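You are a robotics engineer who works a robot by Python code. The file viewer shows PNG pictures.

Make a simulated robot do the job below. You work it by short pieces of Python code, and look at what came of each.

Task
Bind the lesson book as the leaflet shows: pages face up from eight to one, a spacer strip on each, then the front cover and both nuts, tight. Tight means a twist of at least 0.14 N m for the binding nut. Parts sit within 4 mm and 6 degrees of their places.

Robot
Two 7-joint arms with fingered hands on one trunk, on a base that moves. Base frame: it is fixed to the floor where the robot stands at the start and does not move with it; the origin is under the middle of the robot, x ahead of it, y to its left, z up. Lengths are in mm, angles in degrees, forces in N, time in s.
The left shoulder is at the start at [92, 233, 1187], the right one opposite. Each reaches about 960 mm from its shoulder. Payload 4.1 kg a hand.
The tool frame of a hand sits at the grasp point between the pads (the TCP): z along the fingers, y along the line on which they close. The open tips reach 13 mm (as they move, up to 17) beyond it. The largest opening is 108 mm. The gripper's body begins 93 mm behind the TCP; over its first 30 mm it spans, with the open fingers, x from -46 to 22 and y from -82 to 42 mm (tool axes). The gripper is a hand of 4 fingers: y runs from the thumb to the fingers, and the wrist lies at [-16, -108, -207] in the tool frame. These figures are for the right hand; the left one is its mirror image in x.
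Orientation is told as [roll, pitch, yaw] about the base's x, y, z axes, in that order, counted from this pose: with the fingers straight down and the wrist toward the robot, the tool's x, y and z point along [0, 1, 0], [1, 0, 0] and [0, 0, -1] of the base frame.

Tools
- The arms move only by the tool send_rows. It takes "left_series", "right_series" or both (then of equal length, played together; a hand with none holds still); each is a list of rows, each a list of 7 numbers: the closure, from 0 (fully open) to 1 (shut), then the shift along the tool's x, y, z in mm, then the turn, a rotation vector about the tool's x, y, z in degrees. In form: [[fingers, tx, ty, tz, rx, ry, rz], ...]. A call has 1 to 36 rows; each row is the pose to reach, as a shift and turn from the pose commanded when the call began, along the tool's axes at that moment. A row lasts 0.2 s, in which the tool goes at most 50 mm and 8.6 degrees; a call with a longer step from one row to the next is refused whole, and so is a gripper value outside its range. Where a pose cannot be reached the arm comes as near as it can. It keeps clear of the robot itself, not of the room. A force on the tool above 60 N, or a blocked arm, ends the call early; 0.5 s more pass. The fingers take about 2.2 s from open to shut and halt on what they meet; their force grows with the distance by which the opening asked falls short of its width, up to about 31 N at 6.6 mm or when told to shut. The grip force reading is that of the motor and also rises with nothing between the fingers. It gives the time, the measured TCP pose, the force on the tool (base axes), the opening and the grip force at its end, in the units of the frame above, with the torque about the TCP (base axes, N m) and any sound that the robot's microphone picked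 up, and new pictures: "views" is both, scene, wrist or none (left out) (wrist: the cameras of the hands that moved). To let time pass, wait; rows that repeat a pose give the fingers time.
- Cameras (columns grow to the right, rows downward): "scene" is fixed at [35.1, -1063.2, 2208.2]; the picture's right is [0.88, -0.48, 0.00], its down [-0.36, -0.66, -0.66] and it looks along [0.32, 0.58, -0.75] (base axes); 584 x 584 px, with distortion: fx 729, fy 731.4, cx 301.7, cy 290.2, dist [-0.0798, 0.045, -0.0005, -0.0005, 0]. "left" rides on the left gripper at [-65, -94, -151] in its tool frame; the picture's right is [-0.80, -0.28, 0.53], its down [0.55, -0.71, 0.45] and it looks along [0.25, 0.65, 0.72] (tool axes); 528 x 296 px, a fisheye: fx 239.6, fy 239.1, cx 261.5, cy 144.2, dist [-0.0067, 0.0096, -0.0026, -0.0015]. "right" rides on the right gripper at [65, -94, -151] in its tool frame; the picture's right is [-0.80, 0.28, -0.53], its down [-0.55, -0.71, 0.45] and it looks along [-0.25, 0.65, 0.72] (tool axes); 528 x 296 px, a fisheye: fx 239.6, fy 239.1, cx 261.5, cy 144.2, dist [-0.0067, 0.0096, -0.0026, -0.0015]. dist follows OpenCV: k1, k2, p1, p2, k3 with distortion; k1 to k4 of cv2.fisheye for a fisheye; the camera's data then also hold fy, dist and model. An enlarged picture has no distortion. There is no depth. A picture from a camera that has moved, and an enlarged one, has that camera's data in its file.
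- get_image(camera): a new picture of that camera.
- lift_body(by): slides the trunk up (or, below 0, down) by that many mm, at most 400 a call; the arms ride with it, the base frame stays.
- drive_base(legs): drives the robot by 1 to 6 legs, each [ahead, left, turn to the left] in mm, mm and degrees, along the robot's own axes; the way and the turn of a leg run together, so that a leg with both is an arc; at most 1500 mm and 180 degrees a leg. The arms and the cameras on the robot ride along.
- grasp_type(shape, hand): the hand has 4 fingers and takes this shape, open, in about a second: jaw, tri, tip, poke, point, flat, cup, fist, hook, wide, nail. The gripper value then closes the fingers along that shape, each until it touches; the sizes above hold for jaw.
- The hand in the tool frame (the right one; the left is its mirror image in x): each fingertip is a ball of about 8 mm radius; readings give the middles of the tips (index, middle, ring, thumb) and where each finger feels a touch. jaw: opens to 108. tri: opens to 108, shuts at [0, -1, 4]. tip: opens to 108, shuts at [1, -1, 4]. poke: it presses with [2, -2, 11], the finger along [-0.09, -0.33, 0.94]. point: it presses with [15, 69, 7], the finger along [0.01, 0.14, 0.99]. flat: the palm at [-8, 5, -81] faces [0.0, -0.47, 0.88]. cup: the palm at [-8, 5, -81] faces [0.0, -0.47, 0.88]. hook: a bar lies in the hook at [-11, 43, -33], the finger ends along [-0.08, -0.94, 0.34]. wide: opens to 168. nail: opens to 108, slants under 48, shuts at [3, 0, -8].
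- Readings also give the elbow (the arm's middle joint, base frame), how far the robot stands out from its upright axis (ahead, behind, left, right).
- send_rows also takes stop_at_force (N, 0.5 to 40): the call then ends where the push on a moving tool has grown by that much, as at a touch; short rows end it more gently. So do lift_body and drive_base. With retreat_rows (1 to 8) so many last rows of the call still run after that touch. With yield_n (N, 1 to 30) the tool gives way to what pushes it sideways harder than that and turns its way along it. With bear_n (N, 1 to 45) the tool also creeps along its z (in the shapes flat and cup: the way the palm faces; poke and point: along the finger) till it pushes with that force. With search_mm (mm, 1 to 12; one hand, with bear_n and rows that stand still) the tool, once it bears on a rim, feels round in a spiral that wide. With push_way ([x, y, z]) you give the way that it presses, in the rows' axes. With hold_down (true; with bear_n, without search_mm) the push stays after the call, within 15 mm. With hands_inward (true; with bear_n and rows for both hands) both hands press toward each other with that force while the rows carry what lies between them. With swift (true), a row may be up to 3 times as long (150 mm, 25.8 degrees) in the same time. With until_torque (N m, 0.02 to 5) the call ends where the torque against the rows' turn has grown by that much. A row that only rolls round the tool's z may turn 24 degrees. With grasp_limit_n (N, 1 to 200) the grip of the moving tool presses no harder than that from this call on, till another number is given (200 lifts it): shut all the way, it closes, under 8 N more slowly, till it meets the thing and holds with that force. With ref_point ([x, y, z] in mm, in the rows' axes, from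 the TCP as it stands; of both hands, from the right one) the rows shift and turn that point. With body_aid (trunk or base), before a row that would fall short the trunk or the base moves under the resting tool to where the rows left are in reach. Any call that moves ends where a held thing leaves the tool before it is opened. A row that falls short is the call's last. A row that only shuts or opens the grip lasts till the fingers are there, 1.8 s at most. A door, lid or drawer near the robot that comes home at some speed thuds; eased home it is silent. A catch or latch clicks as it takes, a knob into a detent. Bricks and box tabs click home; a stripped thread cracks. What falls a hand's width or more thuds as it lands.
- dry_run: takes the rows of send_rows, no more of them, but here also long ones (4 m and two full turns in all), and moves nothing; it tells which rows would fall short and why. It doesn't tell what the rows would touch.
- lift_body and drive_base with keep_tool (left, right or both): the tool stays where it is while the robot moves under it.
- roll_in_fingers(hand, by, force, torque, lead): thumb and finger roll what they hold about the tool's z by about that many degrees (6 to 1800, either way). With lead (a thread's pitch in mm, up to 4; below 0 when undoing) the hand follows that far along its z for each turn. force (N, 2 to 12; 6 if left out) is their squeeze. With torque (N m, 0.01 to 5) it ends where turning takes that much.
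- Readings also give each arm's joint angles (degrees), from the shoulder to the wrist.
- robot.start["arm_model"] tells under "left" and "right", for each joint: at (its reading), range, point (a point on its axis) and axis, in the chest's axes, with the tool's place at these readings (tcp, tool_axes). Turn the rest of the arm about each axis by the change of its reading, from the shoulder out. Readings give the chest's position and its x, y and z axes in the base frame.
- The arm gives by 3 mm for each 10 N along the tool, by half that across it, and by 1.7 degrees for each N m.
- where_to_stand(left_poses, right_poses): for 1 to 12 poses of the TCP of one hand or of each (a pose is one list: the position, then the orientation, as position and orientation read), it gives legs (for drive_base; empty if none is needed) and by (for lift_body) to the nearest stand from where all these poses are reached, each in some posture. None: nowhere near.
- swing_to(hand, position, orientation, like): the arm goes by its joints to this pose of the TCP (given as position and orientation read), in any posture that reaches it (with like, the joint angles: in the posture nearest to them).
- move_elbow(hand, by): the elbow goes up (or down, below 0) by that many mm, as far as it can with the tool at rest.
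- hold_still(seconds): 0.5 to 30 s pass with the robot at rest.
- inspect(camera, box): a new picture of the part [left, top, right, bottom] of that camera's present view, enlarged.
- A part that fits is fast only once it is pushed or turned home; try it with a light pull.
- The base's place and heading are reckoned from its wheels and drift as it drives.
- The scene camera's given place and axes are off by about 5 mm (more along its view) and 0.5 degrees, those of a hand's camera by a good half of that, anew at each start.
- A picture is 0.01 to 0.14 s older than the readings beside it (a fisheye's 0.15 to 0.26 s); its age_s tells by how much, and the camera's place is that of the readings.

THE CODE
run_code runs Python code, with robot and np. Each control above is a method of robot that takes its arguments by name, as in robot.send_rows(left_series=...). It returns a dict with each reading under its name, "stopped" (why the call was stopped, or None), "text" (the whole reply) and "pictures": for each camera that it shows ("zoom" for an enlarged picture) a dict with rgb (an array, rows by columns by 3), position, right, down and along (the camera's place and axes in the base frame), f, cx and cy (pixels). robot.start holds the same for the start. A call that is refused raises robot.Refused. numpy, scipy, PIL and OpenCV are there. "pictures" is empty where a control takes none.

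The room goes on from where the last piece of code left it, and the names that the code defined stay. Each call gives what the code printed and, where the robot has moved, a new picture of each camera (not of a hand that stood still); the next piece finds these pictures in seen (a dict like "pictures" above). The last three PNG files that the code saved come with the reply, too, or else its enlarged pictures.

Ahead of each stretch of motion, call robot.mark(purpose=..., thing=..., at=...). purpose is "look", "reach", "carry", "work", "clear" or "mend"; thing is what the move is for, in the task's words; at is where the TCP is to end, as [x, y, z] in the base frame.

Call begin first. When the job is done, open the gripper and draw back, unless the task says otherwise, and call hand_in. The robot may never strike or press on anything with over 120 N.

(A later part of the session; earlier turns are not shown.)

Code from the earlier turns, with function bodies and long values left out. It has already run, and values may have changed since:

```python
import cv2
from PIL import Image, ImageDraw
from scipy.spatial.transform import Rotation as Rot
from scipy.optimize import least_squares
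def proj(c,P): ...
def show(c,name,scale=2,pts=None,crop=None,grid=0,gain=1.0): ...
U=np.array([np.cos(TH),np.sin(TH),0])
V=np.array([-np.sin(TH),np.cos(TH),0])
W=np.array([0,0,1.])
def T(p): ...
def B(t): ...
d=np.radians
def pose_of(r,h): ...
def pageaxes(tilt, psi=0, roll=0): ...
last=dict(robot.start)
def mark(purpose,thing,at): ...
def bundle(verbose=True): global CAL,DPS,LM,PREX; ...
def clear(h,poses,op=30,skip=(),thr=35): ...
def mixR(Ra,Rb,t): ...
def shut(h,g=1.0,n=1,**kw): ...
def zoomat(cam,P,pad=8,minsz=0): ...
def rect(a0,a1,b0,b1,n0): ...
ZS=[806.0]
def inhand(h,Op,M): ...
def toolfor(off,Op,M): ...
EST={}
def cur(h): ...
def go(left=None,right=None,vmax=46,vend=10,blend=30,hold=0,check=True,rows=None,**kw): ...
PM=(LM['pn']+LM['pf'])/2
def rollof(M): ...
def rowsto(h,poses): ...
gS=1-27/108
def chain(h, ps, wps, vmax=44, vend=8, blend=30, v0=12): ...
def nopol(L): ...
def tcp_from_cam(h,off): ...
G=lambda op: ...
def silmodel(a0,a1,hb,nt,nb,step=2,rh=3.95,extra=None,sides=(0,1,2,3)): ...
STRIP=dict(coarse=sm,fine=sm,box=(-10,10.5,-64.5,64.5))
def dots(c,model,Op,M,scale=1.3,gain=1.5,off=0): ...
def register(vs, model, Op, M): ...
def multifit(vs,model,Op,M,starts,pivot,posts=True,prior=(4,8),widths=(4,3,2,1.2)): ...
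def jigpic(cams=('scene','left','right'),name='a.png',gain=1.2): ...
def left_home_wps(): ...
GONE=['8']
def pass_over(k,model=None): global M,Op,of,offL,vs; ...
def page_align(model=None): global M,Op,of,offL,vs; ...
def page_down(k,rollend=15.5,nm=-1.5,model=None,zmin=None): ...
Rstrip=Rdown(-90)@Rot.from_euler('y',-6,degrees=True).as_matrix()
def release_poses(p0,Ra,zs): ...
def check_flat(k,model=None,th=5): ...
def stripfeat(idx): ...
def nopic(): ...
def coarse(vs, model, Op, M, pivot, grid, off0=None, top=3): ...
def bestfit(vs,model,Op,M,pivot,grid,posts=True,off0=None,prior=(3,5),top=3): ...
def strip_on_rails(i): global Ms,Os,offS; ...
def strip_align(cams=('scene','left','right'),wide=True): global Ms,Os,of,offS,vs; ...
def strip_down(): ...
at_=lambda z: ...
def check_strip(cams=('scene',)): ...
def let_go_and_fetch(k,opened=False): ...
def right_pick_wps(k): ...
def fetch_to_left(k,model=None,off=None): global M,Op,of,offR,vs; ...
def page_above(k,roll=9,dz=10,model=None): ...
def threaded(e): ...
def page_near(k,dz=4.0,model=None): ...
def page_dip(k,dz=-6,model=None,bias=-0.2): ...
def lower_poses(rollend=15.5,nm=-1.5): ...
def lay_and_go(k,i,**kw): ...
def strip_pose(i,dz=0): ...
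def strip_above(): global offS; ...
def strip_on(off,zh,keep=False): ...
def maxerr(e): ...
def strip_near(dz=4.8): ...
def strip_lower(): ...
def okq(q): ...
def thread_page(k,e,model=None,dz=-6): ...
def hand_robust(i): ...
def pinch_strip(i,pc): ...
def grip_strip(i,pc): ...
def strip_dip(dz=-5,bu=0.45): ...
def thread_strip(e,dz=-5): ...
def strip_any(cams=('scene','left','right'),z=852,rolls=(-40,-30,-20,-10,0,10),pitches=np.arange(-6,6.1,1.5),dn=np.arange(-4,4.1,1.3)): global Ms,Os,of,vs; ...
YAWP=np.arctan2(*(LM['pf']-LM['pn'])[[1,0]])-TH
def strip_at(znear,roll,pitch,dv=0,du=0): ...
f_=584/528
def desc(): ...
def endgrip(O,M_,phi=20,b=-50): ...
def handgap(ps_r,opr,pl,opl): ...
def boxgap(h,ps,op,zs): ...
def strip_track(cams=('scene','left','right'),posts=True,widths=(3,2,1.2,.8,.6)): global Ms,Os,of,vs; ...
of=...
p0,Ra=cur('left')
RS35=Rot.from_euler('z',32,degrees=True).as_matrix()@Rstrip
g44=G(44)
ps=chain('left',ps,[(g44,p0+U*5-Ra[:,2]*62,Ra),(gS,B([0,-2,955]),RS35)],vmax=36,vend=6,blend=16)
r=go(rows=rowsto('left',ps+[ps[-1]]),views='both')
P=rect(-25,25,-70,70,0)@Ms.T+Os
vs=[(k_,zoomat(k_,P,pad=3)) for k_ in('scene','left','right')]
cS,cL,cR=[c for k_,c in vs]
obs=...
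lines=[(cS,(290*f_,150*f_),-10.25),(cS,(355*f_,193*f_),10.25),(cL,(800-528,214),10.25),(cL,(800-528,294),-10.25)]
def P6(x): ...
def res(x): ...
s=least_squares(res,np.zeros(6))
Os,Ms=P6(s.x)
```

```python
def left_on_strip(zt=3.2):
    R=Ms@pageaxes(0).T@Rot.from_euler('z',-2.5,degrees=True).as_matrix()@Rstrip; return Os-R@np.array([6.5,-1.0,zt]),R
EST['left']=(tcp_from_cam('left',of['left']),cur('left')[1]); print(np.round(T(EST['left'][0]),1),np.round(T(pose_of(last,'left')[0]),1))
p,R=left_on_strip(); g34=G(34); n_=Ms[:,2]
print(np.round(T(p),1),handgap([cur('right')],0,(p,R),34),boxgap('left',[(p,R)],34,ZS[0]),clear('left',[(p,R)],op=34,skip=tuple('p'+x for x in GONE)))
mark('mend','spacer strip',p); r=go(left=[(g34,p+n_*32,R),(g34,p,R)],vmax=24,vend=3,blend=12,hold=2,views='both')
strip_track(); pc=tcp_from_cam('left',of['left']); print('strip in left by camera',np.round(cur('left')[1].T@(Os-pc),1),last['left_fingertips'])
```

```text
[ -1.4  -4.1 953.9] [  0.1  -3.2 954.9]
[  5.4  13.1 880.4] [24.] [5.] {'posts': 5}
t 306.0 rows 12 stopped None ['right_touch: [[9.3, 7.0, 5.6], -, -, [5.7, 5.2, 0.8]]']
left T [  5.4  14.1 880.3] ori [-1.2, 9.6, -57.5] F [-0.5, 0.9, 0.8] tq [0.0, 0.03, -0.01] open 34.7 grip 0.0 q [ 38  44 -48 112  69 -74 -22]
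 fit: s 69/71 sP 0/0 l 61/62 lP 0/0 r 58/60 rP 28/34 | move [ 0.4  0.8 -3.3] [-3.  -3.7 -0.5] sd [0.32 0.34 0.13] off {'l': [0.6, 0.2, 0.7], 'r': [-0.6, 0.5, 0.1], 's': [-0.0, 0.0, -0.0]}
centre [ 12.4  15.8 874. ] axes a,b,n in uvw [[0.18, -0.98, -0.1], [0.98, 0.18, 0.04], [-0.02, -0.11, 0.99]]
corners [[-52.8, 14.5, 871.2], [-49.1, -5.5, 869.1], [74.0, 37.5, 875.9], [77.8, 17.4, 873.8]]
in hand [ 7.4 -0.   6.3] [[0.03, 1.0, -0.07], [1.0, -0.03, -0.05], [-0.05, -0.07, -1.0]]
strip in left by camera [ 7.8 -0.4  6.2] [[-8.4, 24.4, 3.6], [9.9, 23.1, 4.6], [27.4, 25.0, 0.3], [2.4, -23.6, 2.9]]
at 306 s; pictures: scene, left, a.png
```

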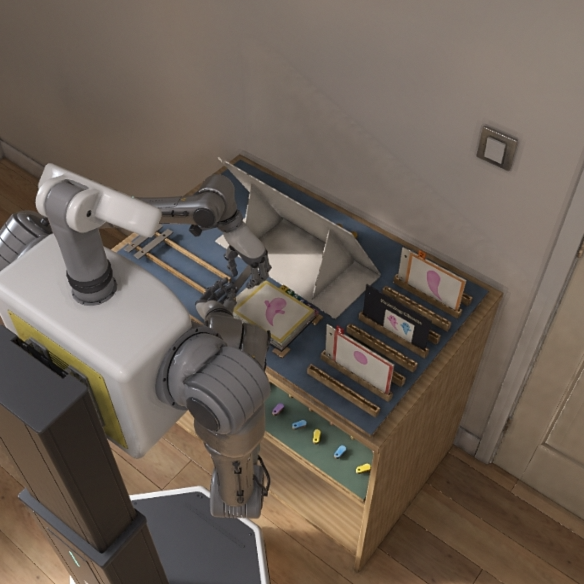

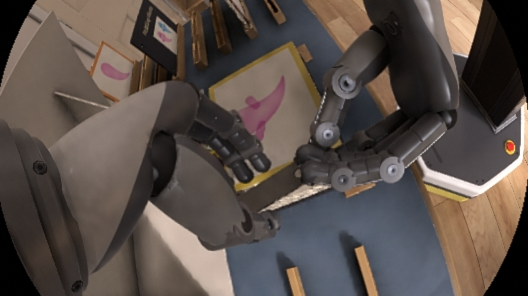

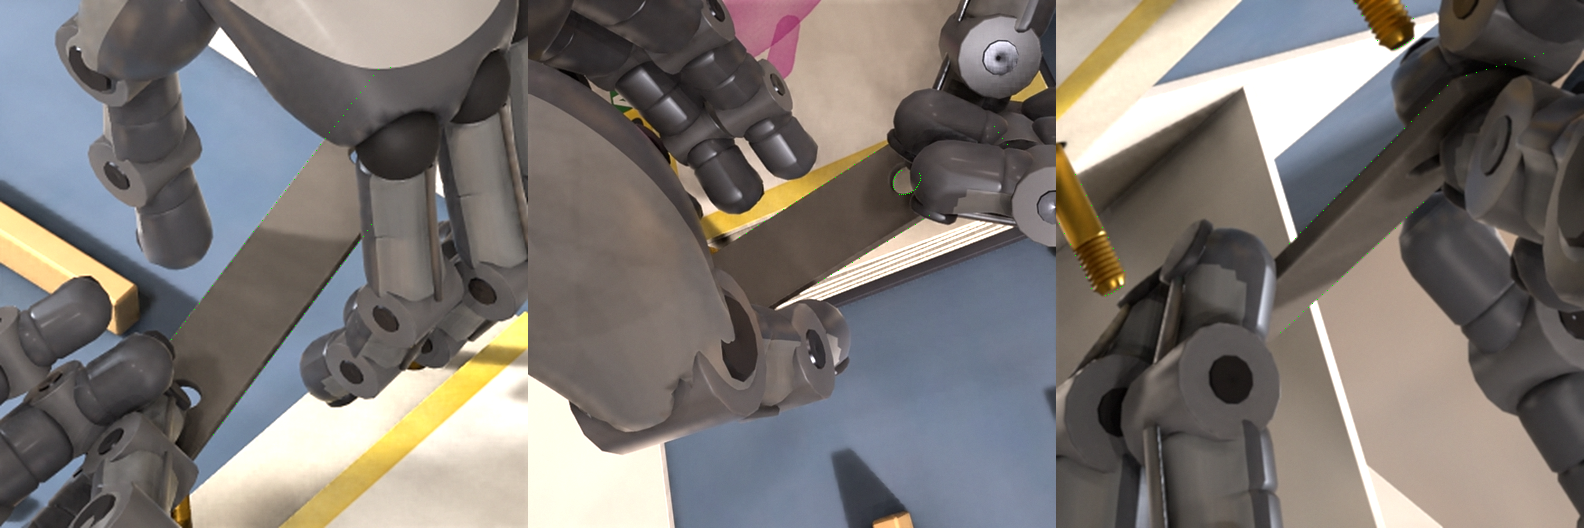

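```python
EST['left']=(pc,cur('left')[1]); p,R=left_on_strip(2.8); p0,Ra=cur('left'); print(np.round(T(p),1),boxgap('left',[(p,R)],27,ZS[0]))
mark('mend','spacer strip',p); r=go(rows=rowsto('left',[(gS,p0+(p-p0)*.6,mixR(Ra,R,.6)),(gS,p,R),(gS,p,R),(gS,p,R)]),views='none')
strip_track(widths=(2,1.2,.8,.6)); pc=tcp_from_cam('left',of['left']); q_=cur('left')[1].T@(Os-pc); print('strip in left by camera',np.round(q_,1))
if 1.8<q_[2]<4.2:
    EST['left']=(pc,cur('left')[1]); r=shut('left',grasp_limit_n=5.5,n=3); strip_track(widths=(3,2,1.2,.8,.6))
```

```text
[  6.4  13.6 877.1] [1.]
t 307.3 rows 4 stopped None ['right_touch: [[9.5, 6.8, 5.7], -, -, [6.1, 4.5, 0.7]]']
left T [  7.1  13.7 878.5] ori [-4.1, 5.9, -58.4] F [0.2, 0.0, 0.5] tq [-0.01, -0.04, -0.01] open 27.5 grip 0.0 q [ 37  44 -46 110  74 -72 -26]
 fit: s 69/71 sP 0/0 l 65/71 lP 0/0 r 53/54 rP 27/34 | move [-0.   0.1  0.1] [-0.1  0.  -0. ] sd [0.37 0.36 0.13] off {'l': [0.1, 0.1, 0.4], 'r': [-0.5, -0.1, 0.3], 's': [-0.0, 0.0, -0.0]}
centre [ 12.5  15.8 874.1] axes a,b,n in uvw [[0.18, -0.98, -0.1], [0.98, 0.18, 0.04], [-0.02, -0.11, 0.99]]
corners [[-52.7, 14.6, 871.4], [-49.0, -5.5, 869.2], [74.1, 37.5, 876.0], [77.8, 17.4, 873.8]]
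in hand [ 6.5 -1.   3. ] [[0.04, 1.0, -0.0], [0.99, -0.04, -0.1], [-0.1, 0.0, -0.99]]
strip in left by camera [ 5.9 -1.3  3.7]
t 309.0 None ['left_touch: [[-7.4, 8.2, 4.1], [8.8, 9.5, 3.8], [27.0, 7.7, 1.2], [1.0, -12.0, 3.1]]', 'right_touch: [[9.2, 6.3, 5.2], -, -, [7.0, 4.6, 1.5]]']
left T [  7.   13.8 878.5] ori [-4.1, 6.2, -58.5] F [0.3, 0.0, 0.6] tq [-0.01, -0.02, -0.02] open 16.4 grip 5.1 q [ 37  44 -46 110  74 -72 -26]
[[-7.3, 14.7, 4.1], [9.9, 15.2, 4.0], [27.8, 14.4, 0.7], [0.5, -18.9, 2.7]]
 fit: s 39/39 sP 0/1 l 55/60 lP 0/0 r 37/39 rP 28/34 | move [-0.2 -0.2 -0.2] [-0.2 -0.2  0.4] sd [0.36 0.36 0.14] off {'l': [0.2, 0.0, 0.6], 'r': [-0.5, 0.1, 0.3], 's': [-0.0, 0.0, 0.0]}
centre [ 12.3  16.  873.9] axes a,b,n in uvw [[0.19, -0.98, -0.1], [0.98, 0.18, 0.03], [-0.01, -0.1, 0.99]]
corners [[-52.9, 14.3, 871.3], [-49.1, -5.7, 869.3], [73.8, 38.0, 875.6], [77.6, 18.0, 873.6]]
in hand [ 5.7 -1.5  3.9] [[0.05, 1.0, -0.01], [0.99, -0.05, -0.1], [-0.1, -0.0, -0.99]]
at 309 s; pictures: scene, left, a.png
```

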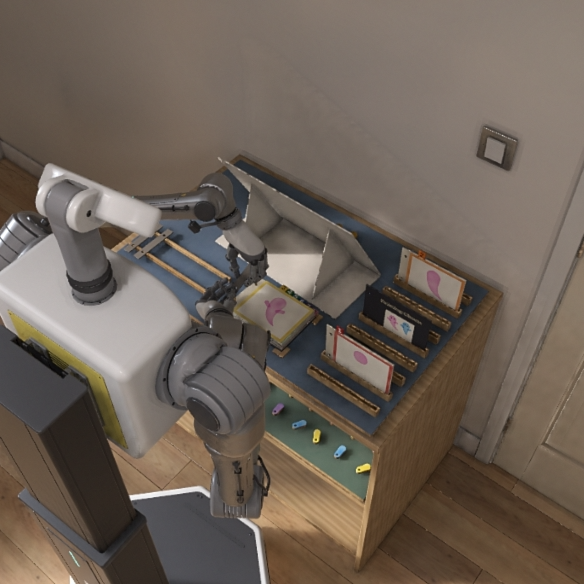

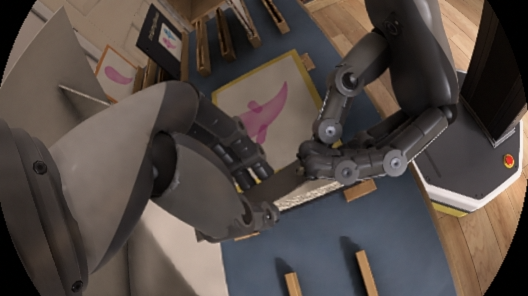

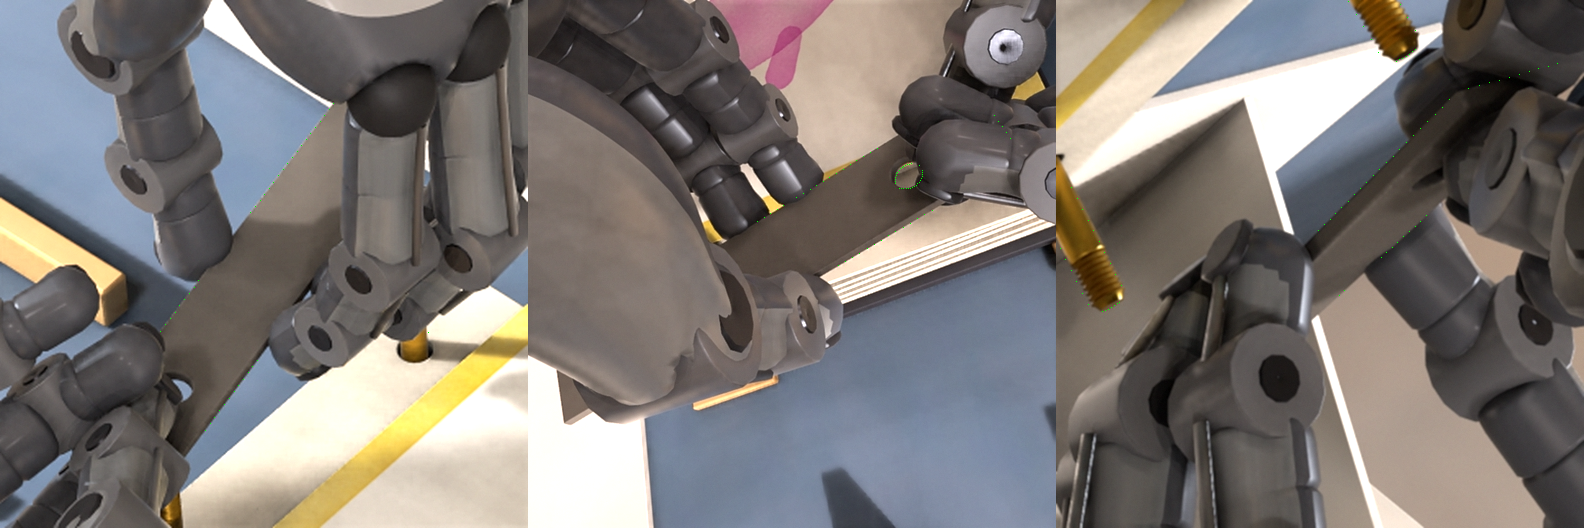

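```python
p0,Ra=cur('right'); z=Ra[:,2]; g24=G(24)
ps=[(g24,p0,Ra)]*3+[(g24,p0-z*s_,Ra) for s_ in(5,15,30,48)]
mark('clear','spacer strip',ps[-1][1]); r=go(rows=rowsto('right',ps),views='both'); print(r.get('left_touch'),r['left_opening'])
strip_track(widths=(3,2,1.2,.8,.6))
```

```text
t 312.1 rows 7 stopped None ['left_touch: [[-7.8, 9.5, 4.6], [8.3, 9.3, 4.0], [27.1, 7.4, 1.7], [1.1, -12.8, 2.8]]']
right T [-87.1  -6.7 887.8] ori [-83.4, 35.7, 133.5] F [-0.8, -0.4, -0.2] tq [-0.01, -0.03, -0.01] open 23.0 grip 0.0 q [ -10   -1  -35  113 -164   43   40]
[[-7.8, 9.5, 4.6], [8.3, 9.3, 4.0], [27.1, 7.4, 1.7], [1.1, -12.8, 2.8]] 15.9
 fit: s 94/110 sP 10/10 l 87/100 lP 0/0 r 63/64 rP 27/33 | move [ 0.3 -0.7  0.4] [0.2 0.1 1.5] sd [0.13 0.24 0.13] off {'l': [-0.1, 0.3, 0.7], 'r': [0.9, -0.3, -0.5], 's': [-0.2, 0.1, -0.0]}
centre [ 11.7  15.5 874.3] axes a,b,n in uvw [[0.21, -0.97, -0.1], [0.98, 0.21, 0.04], [-0.02, -0.11, 0.99]]
corners [[-53.5, 12.2, 871.3], [-49.1, -7.8, 869.2], [72.6, 39.2, 876.3], [76.9, 19.2, 874.2]]
in hand [ 5.  -1.1  3.6] [[0.07, 1.0, -0.01], [0.99, -0.08, -0.1], [-0.1, -0.0, -0.99]]
at 312 s; pictures: scene, right, a.png
```

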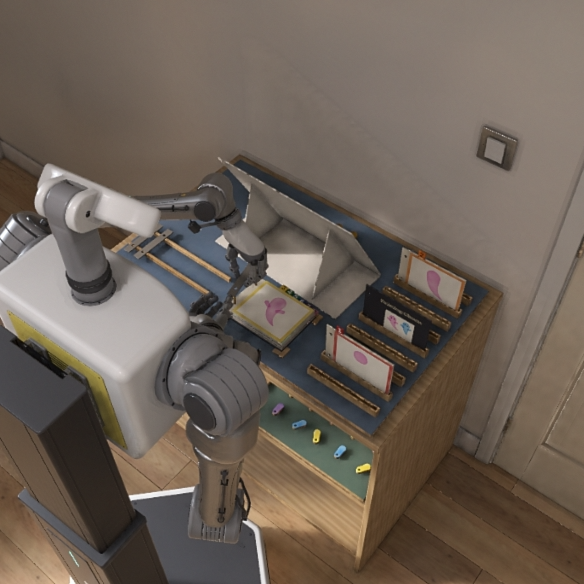

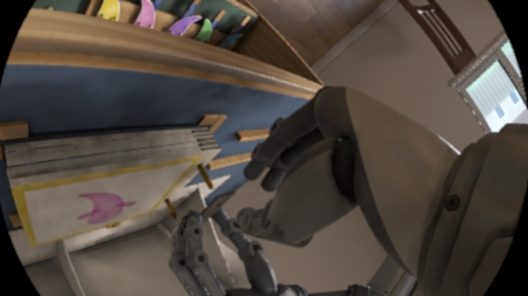

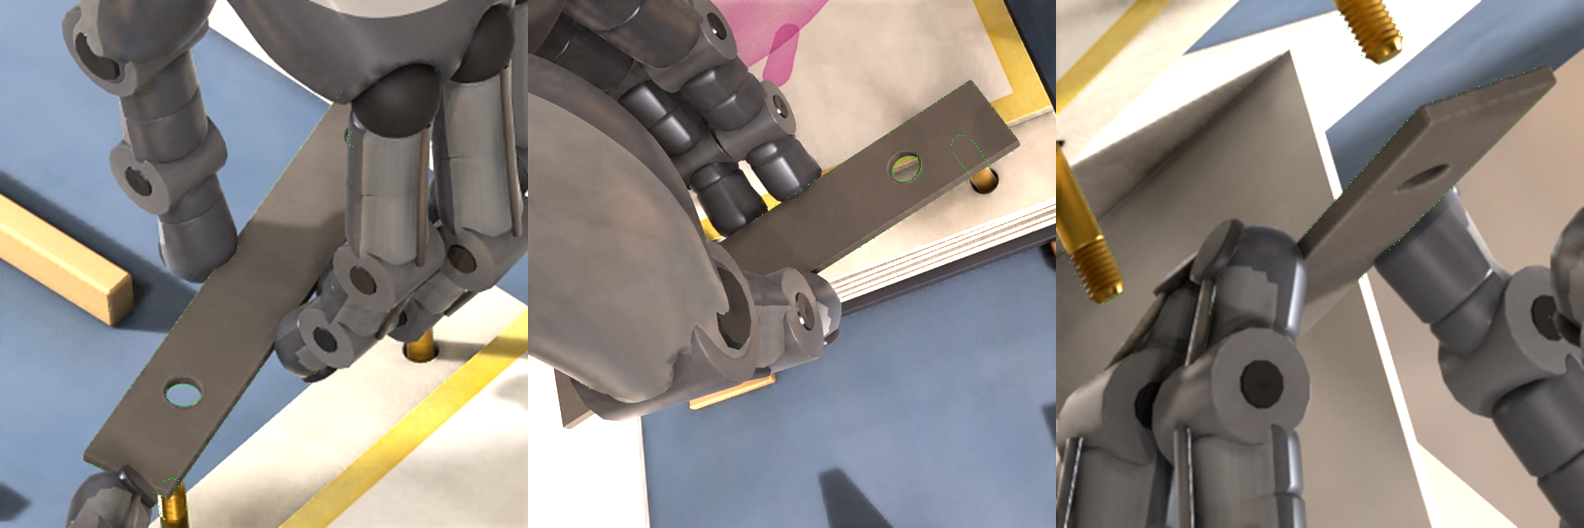

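```python
EST['left']=(tcp_from_cam('left',of['left']),cur('left')[1]); offS=inhand('left',Os,Ms)
p,R=strip_on(offS,PM[2]+6.5); p0,Ra=cur('left'); mark('carry','spacer strip',p)
ps=[(1,p0+(p+W*9-p0)*f+W*2*np.sin(np.pi*f),mixR(Ra,R,f)) for f in(.15,.45,.78,.96)]+[(1,p+W*z_,R) for z_ in(6,3,1,0,0,0)]
print(boxgap('left',[x[1:] for x in ps],16,ZS[0]),handgap([cur('right')],24,(p,R),16))
r=go(rows=rowsto('left',ps),views='both'); e=strip_align(wide=False)
```

```text
[ 4.  7. 12. 15. 14. 13. 13. 13. 13. 13.] [49.]
t 314.1 rows 10 stopped None ['left_touch: [[-8.4, 9.9, 3.7], [9.3, 9.2, 3.8], [27.4, 6.7, 0.8], [0.8, -11.4, 2.7]]']
left T [ -5.8   1.7 868.8] ori [-6.2, 0.1, -70.6] F [0.1, 0.0, -0.2] tq [0.01, -0.07, 0.0] open 15.9 grip 5.9 q [ 38  42 -46 105  86 -74 -42]
 coarse [-0.75 -1.5   0.   -1.    0.    1.  ] [271]
 fit: s 69/79 sP 7/7 l 85/99 lP 27/28 r 58/61 rP 33/46 | move [-0.   0.1 -0.1] [ 0.  0. -0.] sd [0.09 0.16 0.16] off {'l': [0.8, -0.2, 0.6], 'r': [0.8, -0.2, -0.4], 's': [-0.2, 0.2, 0.1]}
[array([-0.67,  0.97,  5.09]), array([-0.81,  1.08,  4.29])] roll -0.5 pitch -0.6 [ 4.6 -1.9  3.7]
at 314 s; pictures: scene, left, a.png
```

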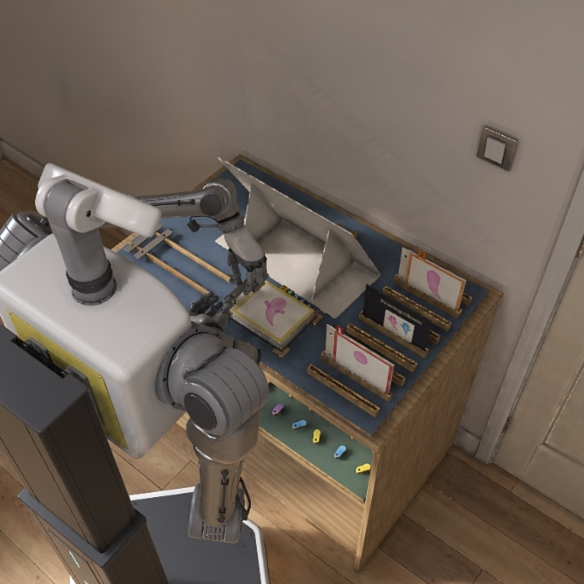

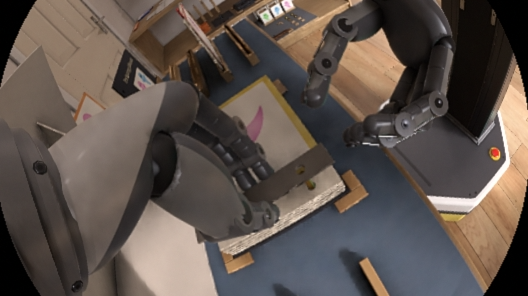

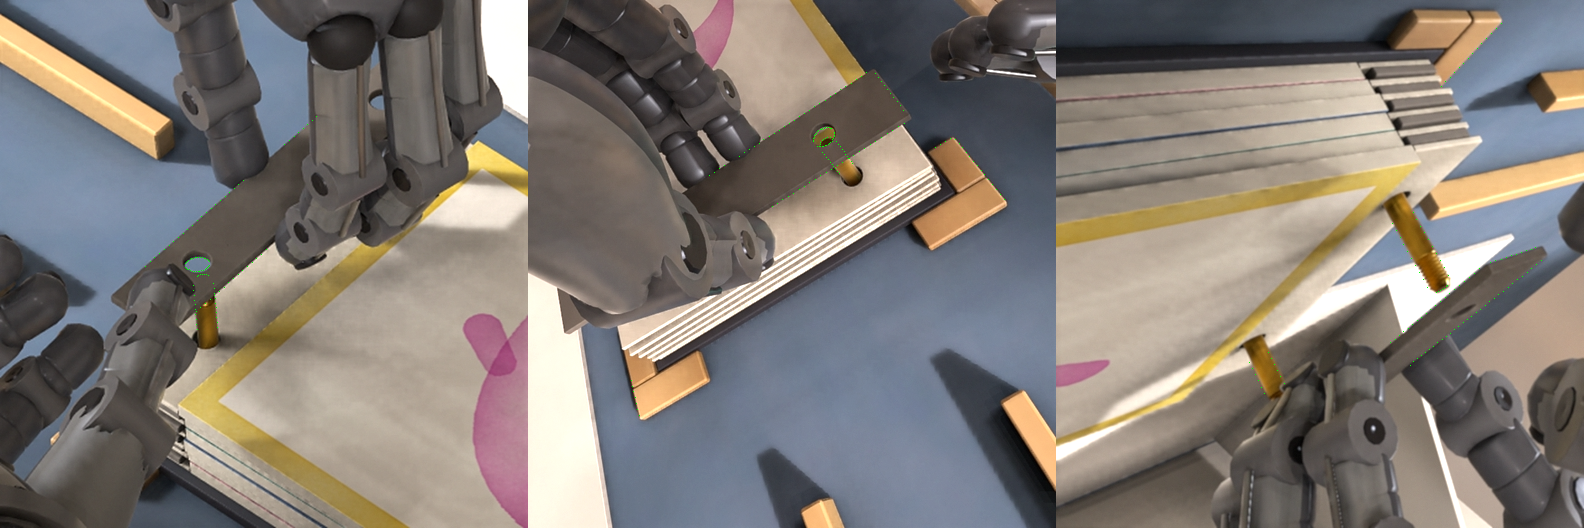

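```python
def strip_step(zs,gain=0.7,bias=(0,0),roll=None,purpose='carry'):
    # zs: heights of the strip's underside relative to the post tips, one per row
    ps=[]; Mt=Rot.from_euler('z',YAWP).as_matrix()@pageaxes(0,0,rollof(Ms) if roll is None else roll)
    er=(Os-PM)*[1,1,0]; xy=PM+er*(1-gain)+bias[0]*U+bias[1]*V
    for z_ in zs: ps.append((1,)+toolfor(offS,np.array([xy[0],xy[1],PM[2]+z_+1.5]),Mt))
    mark(purpose,'spacer strip',ps[-1][1]); r=go(rows=rowsto('left',ps),views='both')
    if r['stopped']: raise RuntimeError('lost')
    return strip_align(wide=False)
e=strip_step([3.8,2.4,0.8,-1.2,-3.4,-5.2,-5.2,-5.2],gain=0.85)
```

```text
t 315.8 rows 8 stopped None ['left_touch: [[-9.5, 10.4, 4.1], [9.1, 8.2, 3.9], [26.9, 6.9, 0.3], [1.2, -11.8, 2.9]]']
left T [ -4.7  -0.1 858.3] ori [-5.6, 0.0, -70.7] F [0.8, 0.3, -0.5] tq [0.0, -0.05, 0.0] open 15.9 grip 5.6 q [ 37  42 -46 104  85 -73 -43]
 coarse [ 0.  0. -1. -1.  0.  1.] [233]
 fit: s 59/66 sP 6/7 l 65/81 lP 30/31 r 52/58 rP 24/32 | move [0.  0.1 0. ] [ 0. -0. -0.] sd [0.11 0.14 0.15] off {'l': [-0.1, -0.6, 0.9], 'r': [0.8, -0.2, -0.3], 's': [-0.0, 0.2, 0.1]}
[array([ 0.99, -0.22, -5.69]), array([ 0.85, -0.19, -5.45])] roll 0.2 pitch 0.2 [ 5.8 -1.4  3.7]
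at 316 s; pictures: scene, left, a.png
```

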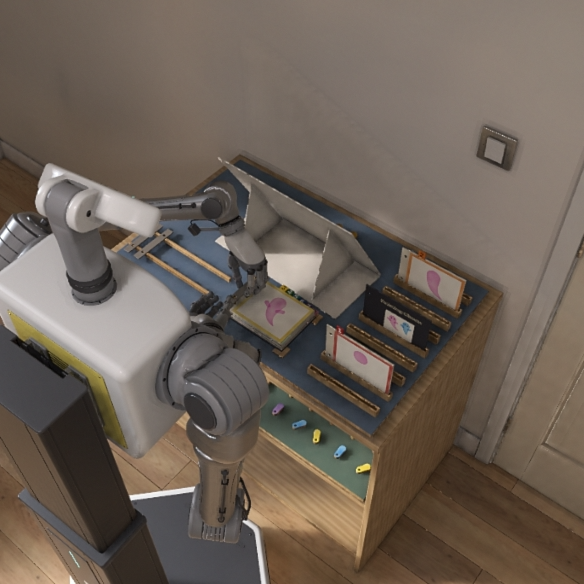

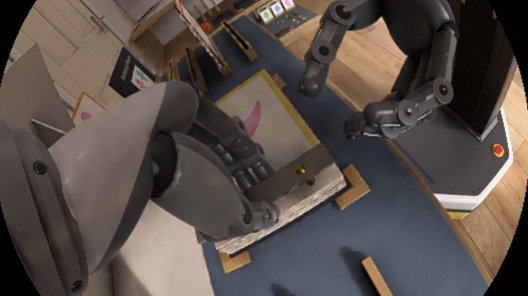

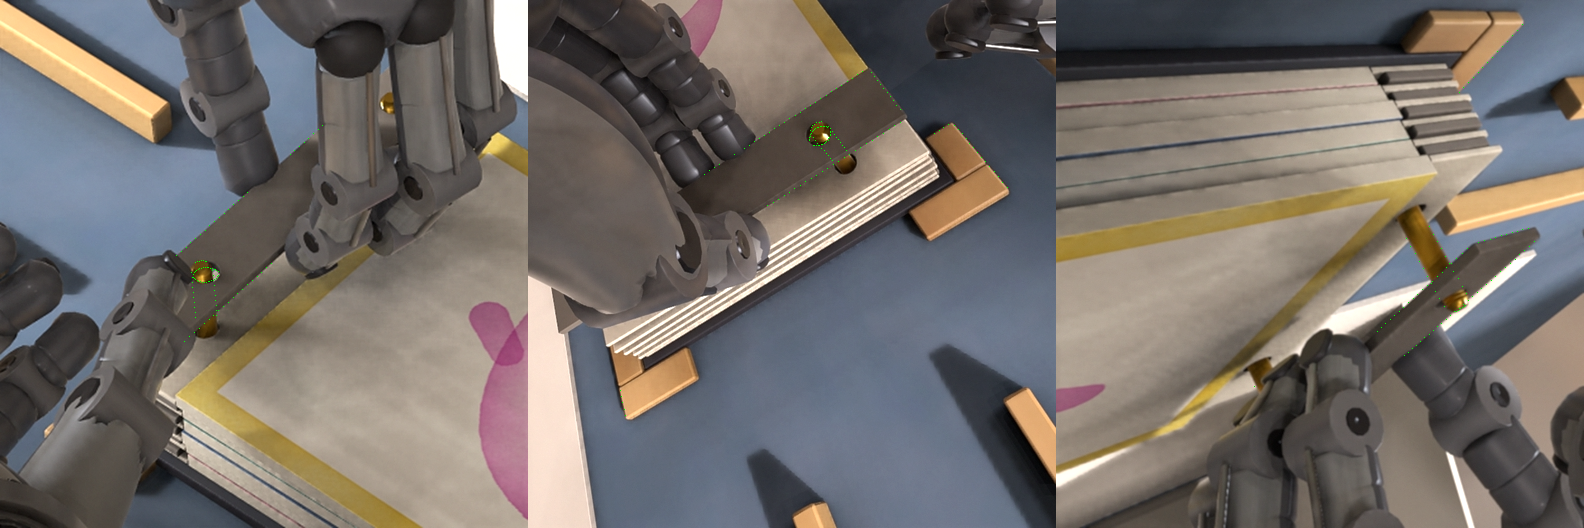

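```python
e=strip_step([-6.2,-7.4,-8.6,-9.6,-10.2,-10.2,-10.2],gain=0.5)
```

```text
t 317.3 rows 7 stopped None ['left_touch: [[-9.1, 10.0, 4.1], [9.1, 8.3, 4.1], [26.6, 7.0, 1.5], [1.0, -12.7, 4.2]]']
left T [ -3.3   2.  855.2] ori [-5.6, 0.0, -70.7] F [0.3, 0.3, 0.0] tq [0.01, 0.01, -0.02] open 15.9 grip 5.2 q [ 37  42 -46 104  85 -73 -44]
 coarse [ 0.  0.  1. -1.  0.  0.] [254]
 fit: s 60/72 sP 9/11 l 76/96 lP 33/33 r 56/58 rP 23/32 | move [ 0. -0. -0.] [-0.  0.  0.] sd [0.09 0.12 0.14] off {'l': [0.4, -0.5, 0.4], 'r': [0.8, -0.2, -0.4], 's': [-0.1, 0.2, 0.1]}
[array([ 0.47,  0.31, -8.57]), array([ 0.33,  0.51, -8.58])] roll 0.3 pitch -0.0 [ 5.3 -1.4  2.3]
at 317 s; pictures: scene, left, a.png
```

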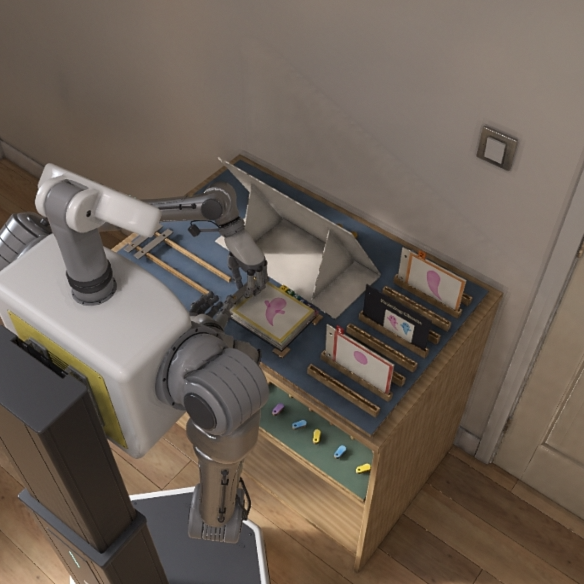

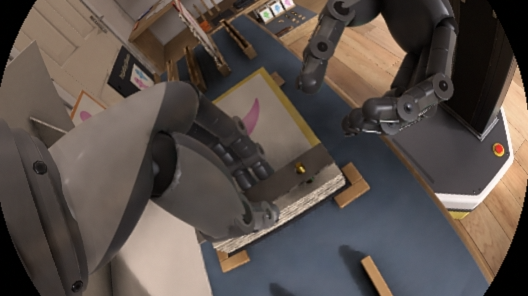

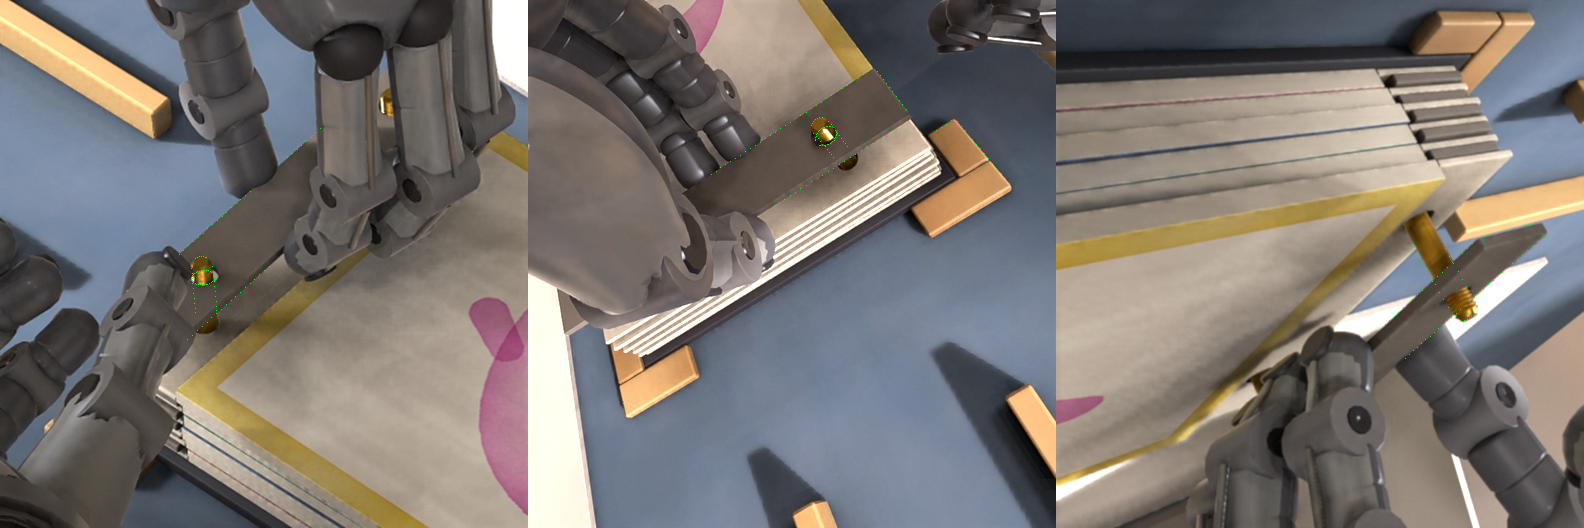

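```python
e=strip_step([-9.2,-10.2,-11.0,-11.0,-11.0],gain=0.45)
```

```text
t 318.4 rows 5 stopped None ['left_touch: [[-9.1, 9.4, 4.0], [8.5, 8.2, 2.4], [27.4, 7.1, 1.2], [1.5, -11.7, 2.5]]']
left T [ -3.9   0.9 854.6] ori [-5.7, -0.1, -71.2] F [0.0, 0.5, 3.1] tq [0.0, 0.01, 0.02] open 15.9 grip 5.6 q [ 37  41 -46 103  85 -73 -44]
 coarse [-0.75  0.    1.   -1.    0.    1.  ] [259]
 fit: s 59/71 sP 10/11 l 75/95 lP 31/32 r 57/59 rP 22/32 | move [ 0. -0.  0.] [ 0. -0. -0.] sd [0.09 0.12 0.14] off {'l': [0.6, -0.7, 0.8], 'r': [0.9, -0.2, -0.4], 's': [-0.0, 0.2, 0.1]}
[array([ 0.42,  0.3 , -8.61]), array([ 0.28,  0.43, -8.63])] roll 0.3 pitch -0.0 [ 5.1 -1.3  0.4]
at 318 s; pictures: scene, a.png
```

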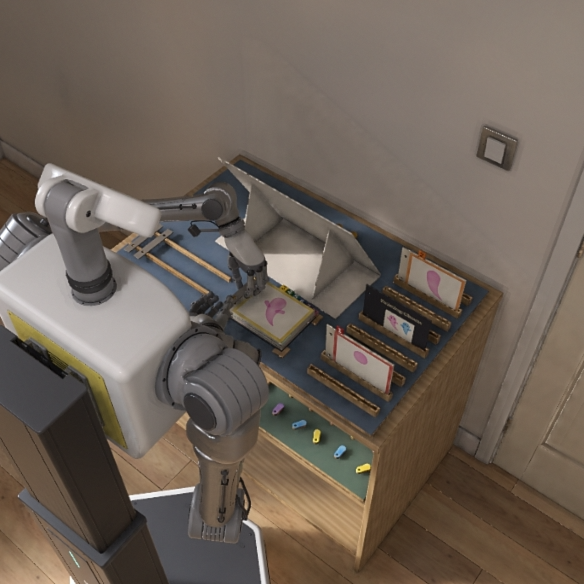

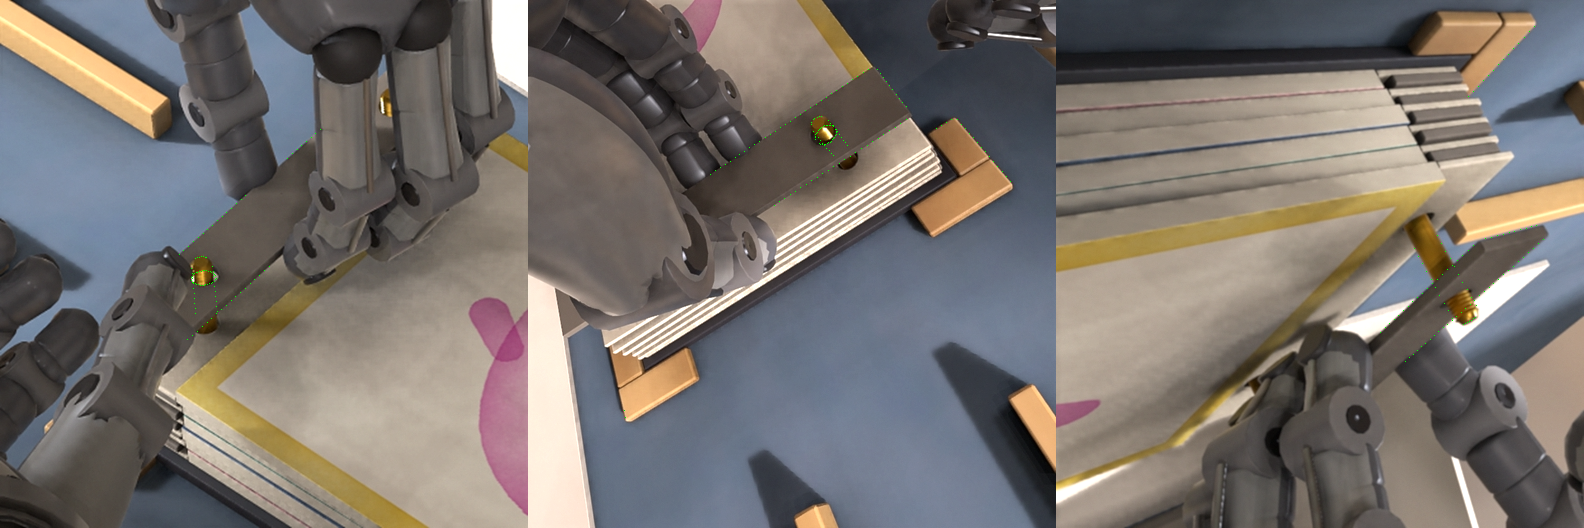

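```python
ims=[]; ZV=[]
for k_,n in(('left','pn'),('right','pn'),('scene','pn'),('scene','pf')):
    c0=LM[n].copy(); c0[2]=854; c=zoomat(k_,[c0+np.array(o) for o in[(-7,-7,-4),(7,7,6),(-7,7,6),(7,-7,-4)]],pad=0); ZV.append(c)
    im=np.clip(c['rgb'].astype(float)*1.6,0,255).astype(np.uint8); im=cv2.resize(im,(760,760),interpolation=cv2.INTER_CUBIC); s_=760/c['rgb'].shape[0]; o_=of[k_]
    th=np.linspace(0,2*np.pi,25)[:-1]; sg=-1 if n=='pn' else 1
    for Pq,col in[(np.array([Os+Ms@[4*np.cos(t),sg*40+4*np.sin(t),1.5] for t in th]),(0,255,0)),(np.array([np.r_[LM[n][:2]+2.1*np.array([np.cos(t),np.sin(t)]),859.9] for t in th]),(255,0,0)),(np.array([np.r_[LM[n][:2]+3*np.array([np.cos(t),np.sin(t)]),853.4] for t in th]),(0,200,255))]:
        for x,y in (proj(c,Pq+o_)+.5)*s_-.5: cv2.circle(im,(int(round(x)),int(round(y))),1,col,-1)
    ims.append(im)
Image.fromarray(np.vstack([np.hstack(ims[:2]),np.hstack(ims[2:])])).save('a.png')
```

```text
at 318 s; pictures: a.png
```

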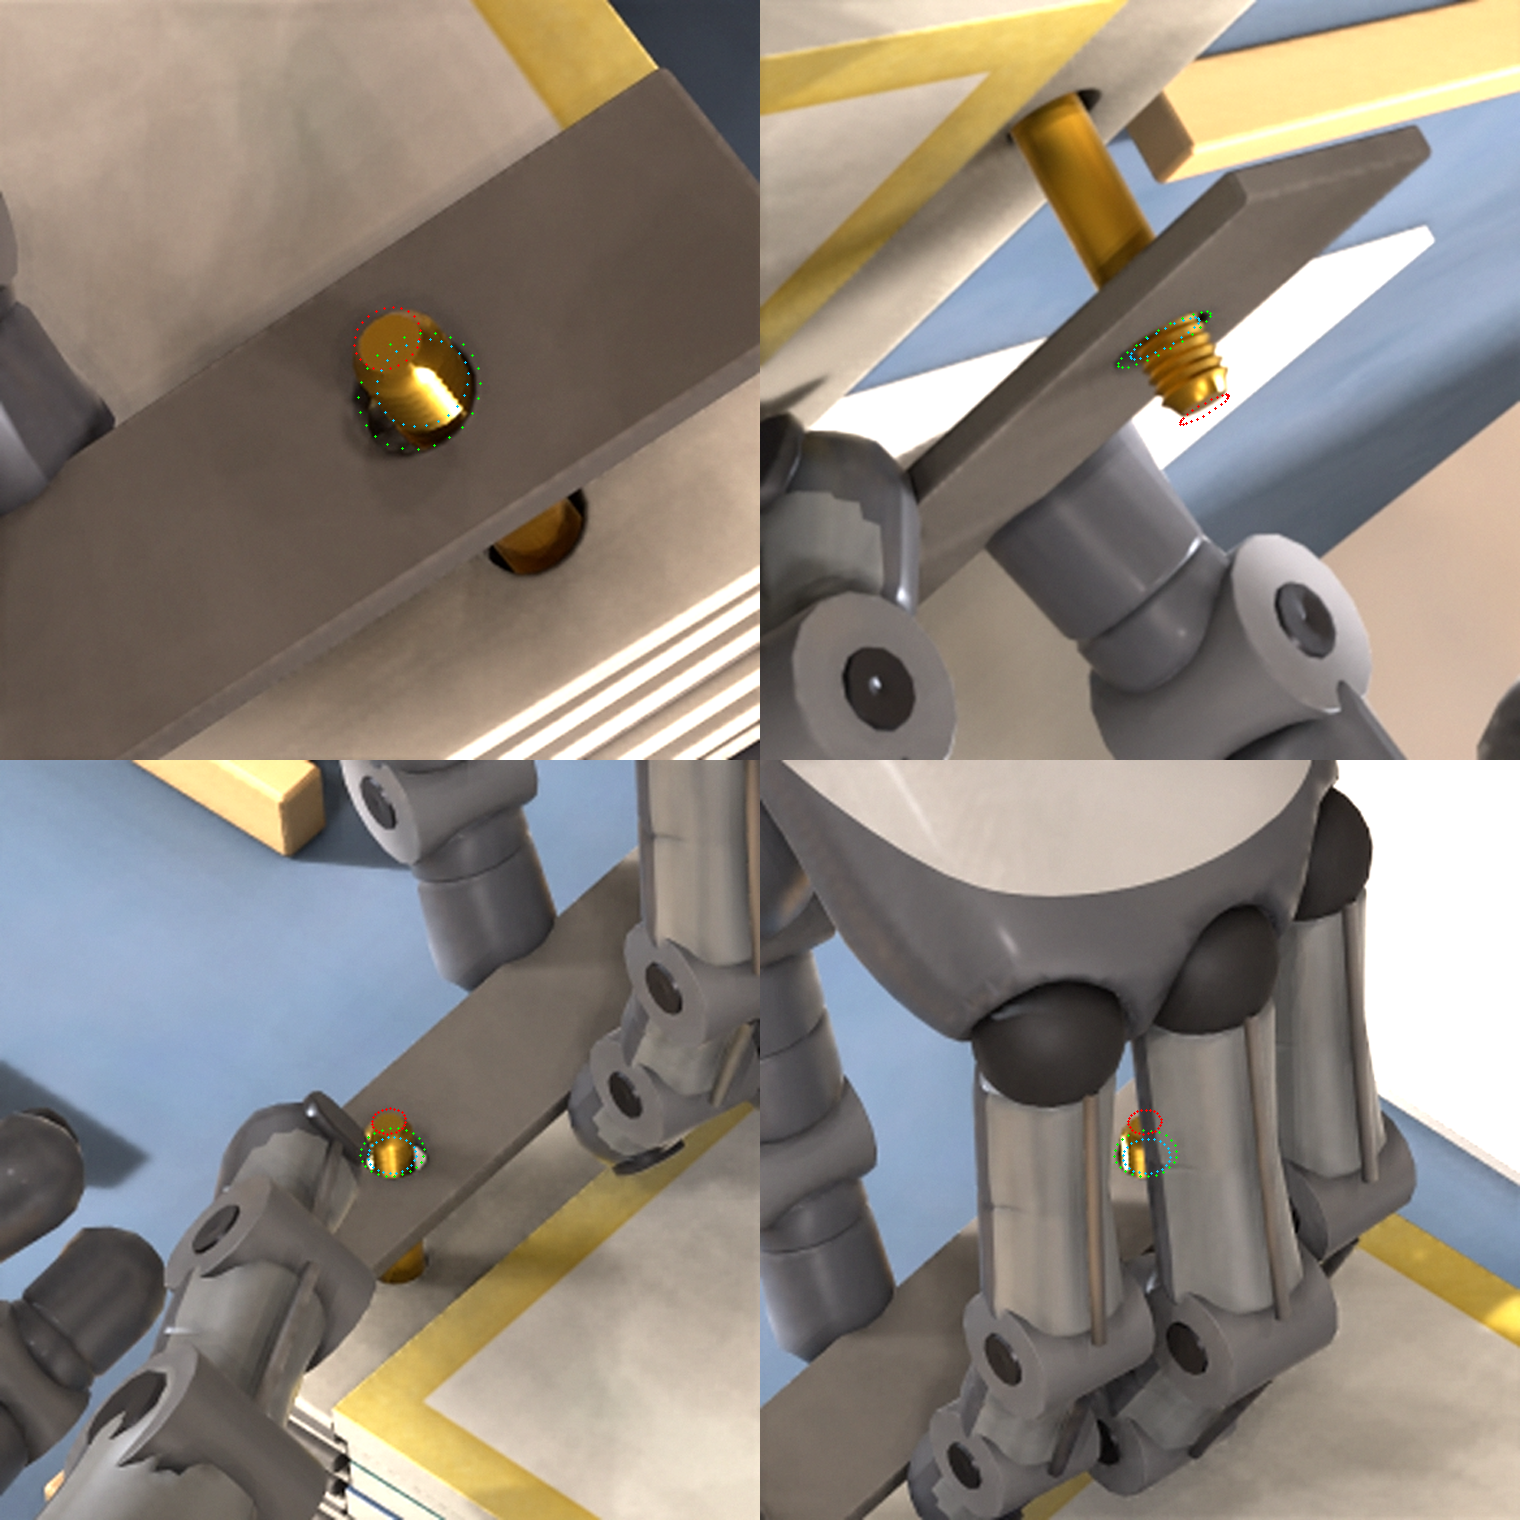

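```python
def wiggle(c=(-0.4,-0.35),r_=1.25,dz=(0.7,0.0),a0=210,n=7):
    p0,Ra=cur('left'); ps=[]
    for j in range(n+1):
        a=d(a0+360*j/n); ps.append((1,p0+U*(c[0]+r_*np.cos(a))+V*(c[1]+r_*np.sin(a))+W*(dz[0]+(dz[1]-dz[0])*j/n),Ra))
    ps+=[(1,p0+U*c[0]+V*c[1]+W*dz[1],Ra)]*3
    mark('mend','spacer strip',ps[-1][1]); r=go(rows=rowsto('left',ps),views='both'); print(r.get('left_mean force'))
    if r['stopped']: raise RuntimeError('lost')
    return strip_align(wide=False)
e=wiggle()
```

```text
t 320.7 rows 11 stopped None ['left_touch: [[-8.9, 9.8, 3.9], [8.7, 8.9, 4.1], [26.8, 7.7, 0.7], [0.9, -11.6, 2.7]]']
left T [ -3.9   0.1 852.6] ori [-5.7, -0.1, -71.2] F [-0.5, 1.0, -0.4] tq [0.01, 0.02, 0.04] open 15.8 grip 5.9 q [ 37  41 -46 103  85 -73 -44]
[-0.64, 1.21, -0.06]
 coarse [ 0.75 -1.5  -1.    1.    0.    0.  ] [261]
 fit: s 59/73 sP 11/12 l 82/94 lP 33/35 r 57/60 rP 22/30 | move [-0.  0.  0.] [ 0. -0.  0.] sd [0.08 0.12 0.14] off {'l': [0.2, 0.7, 0.2], 'r': [1.1, -0.2, -0.4], 's': [-0.1, 0.2, 0.1]}
[array([ -0.45,  -0.62, -11.15]), array([ -0.59,  -0.51, -10.56])] roll 0.4 pitch 0.4 [ 4.7 -0.6  2.6]
at 321 s; pictures: scene, a.png
```

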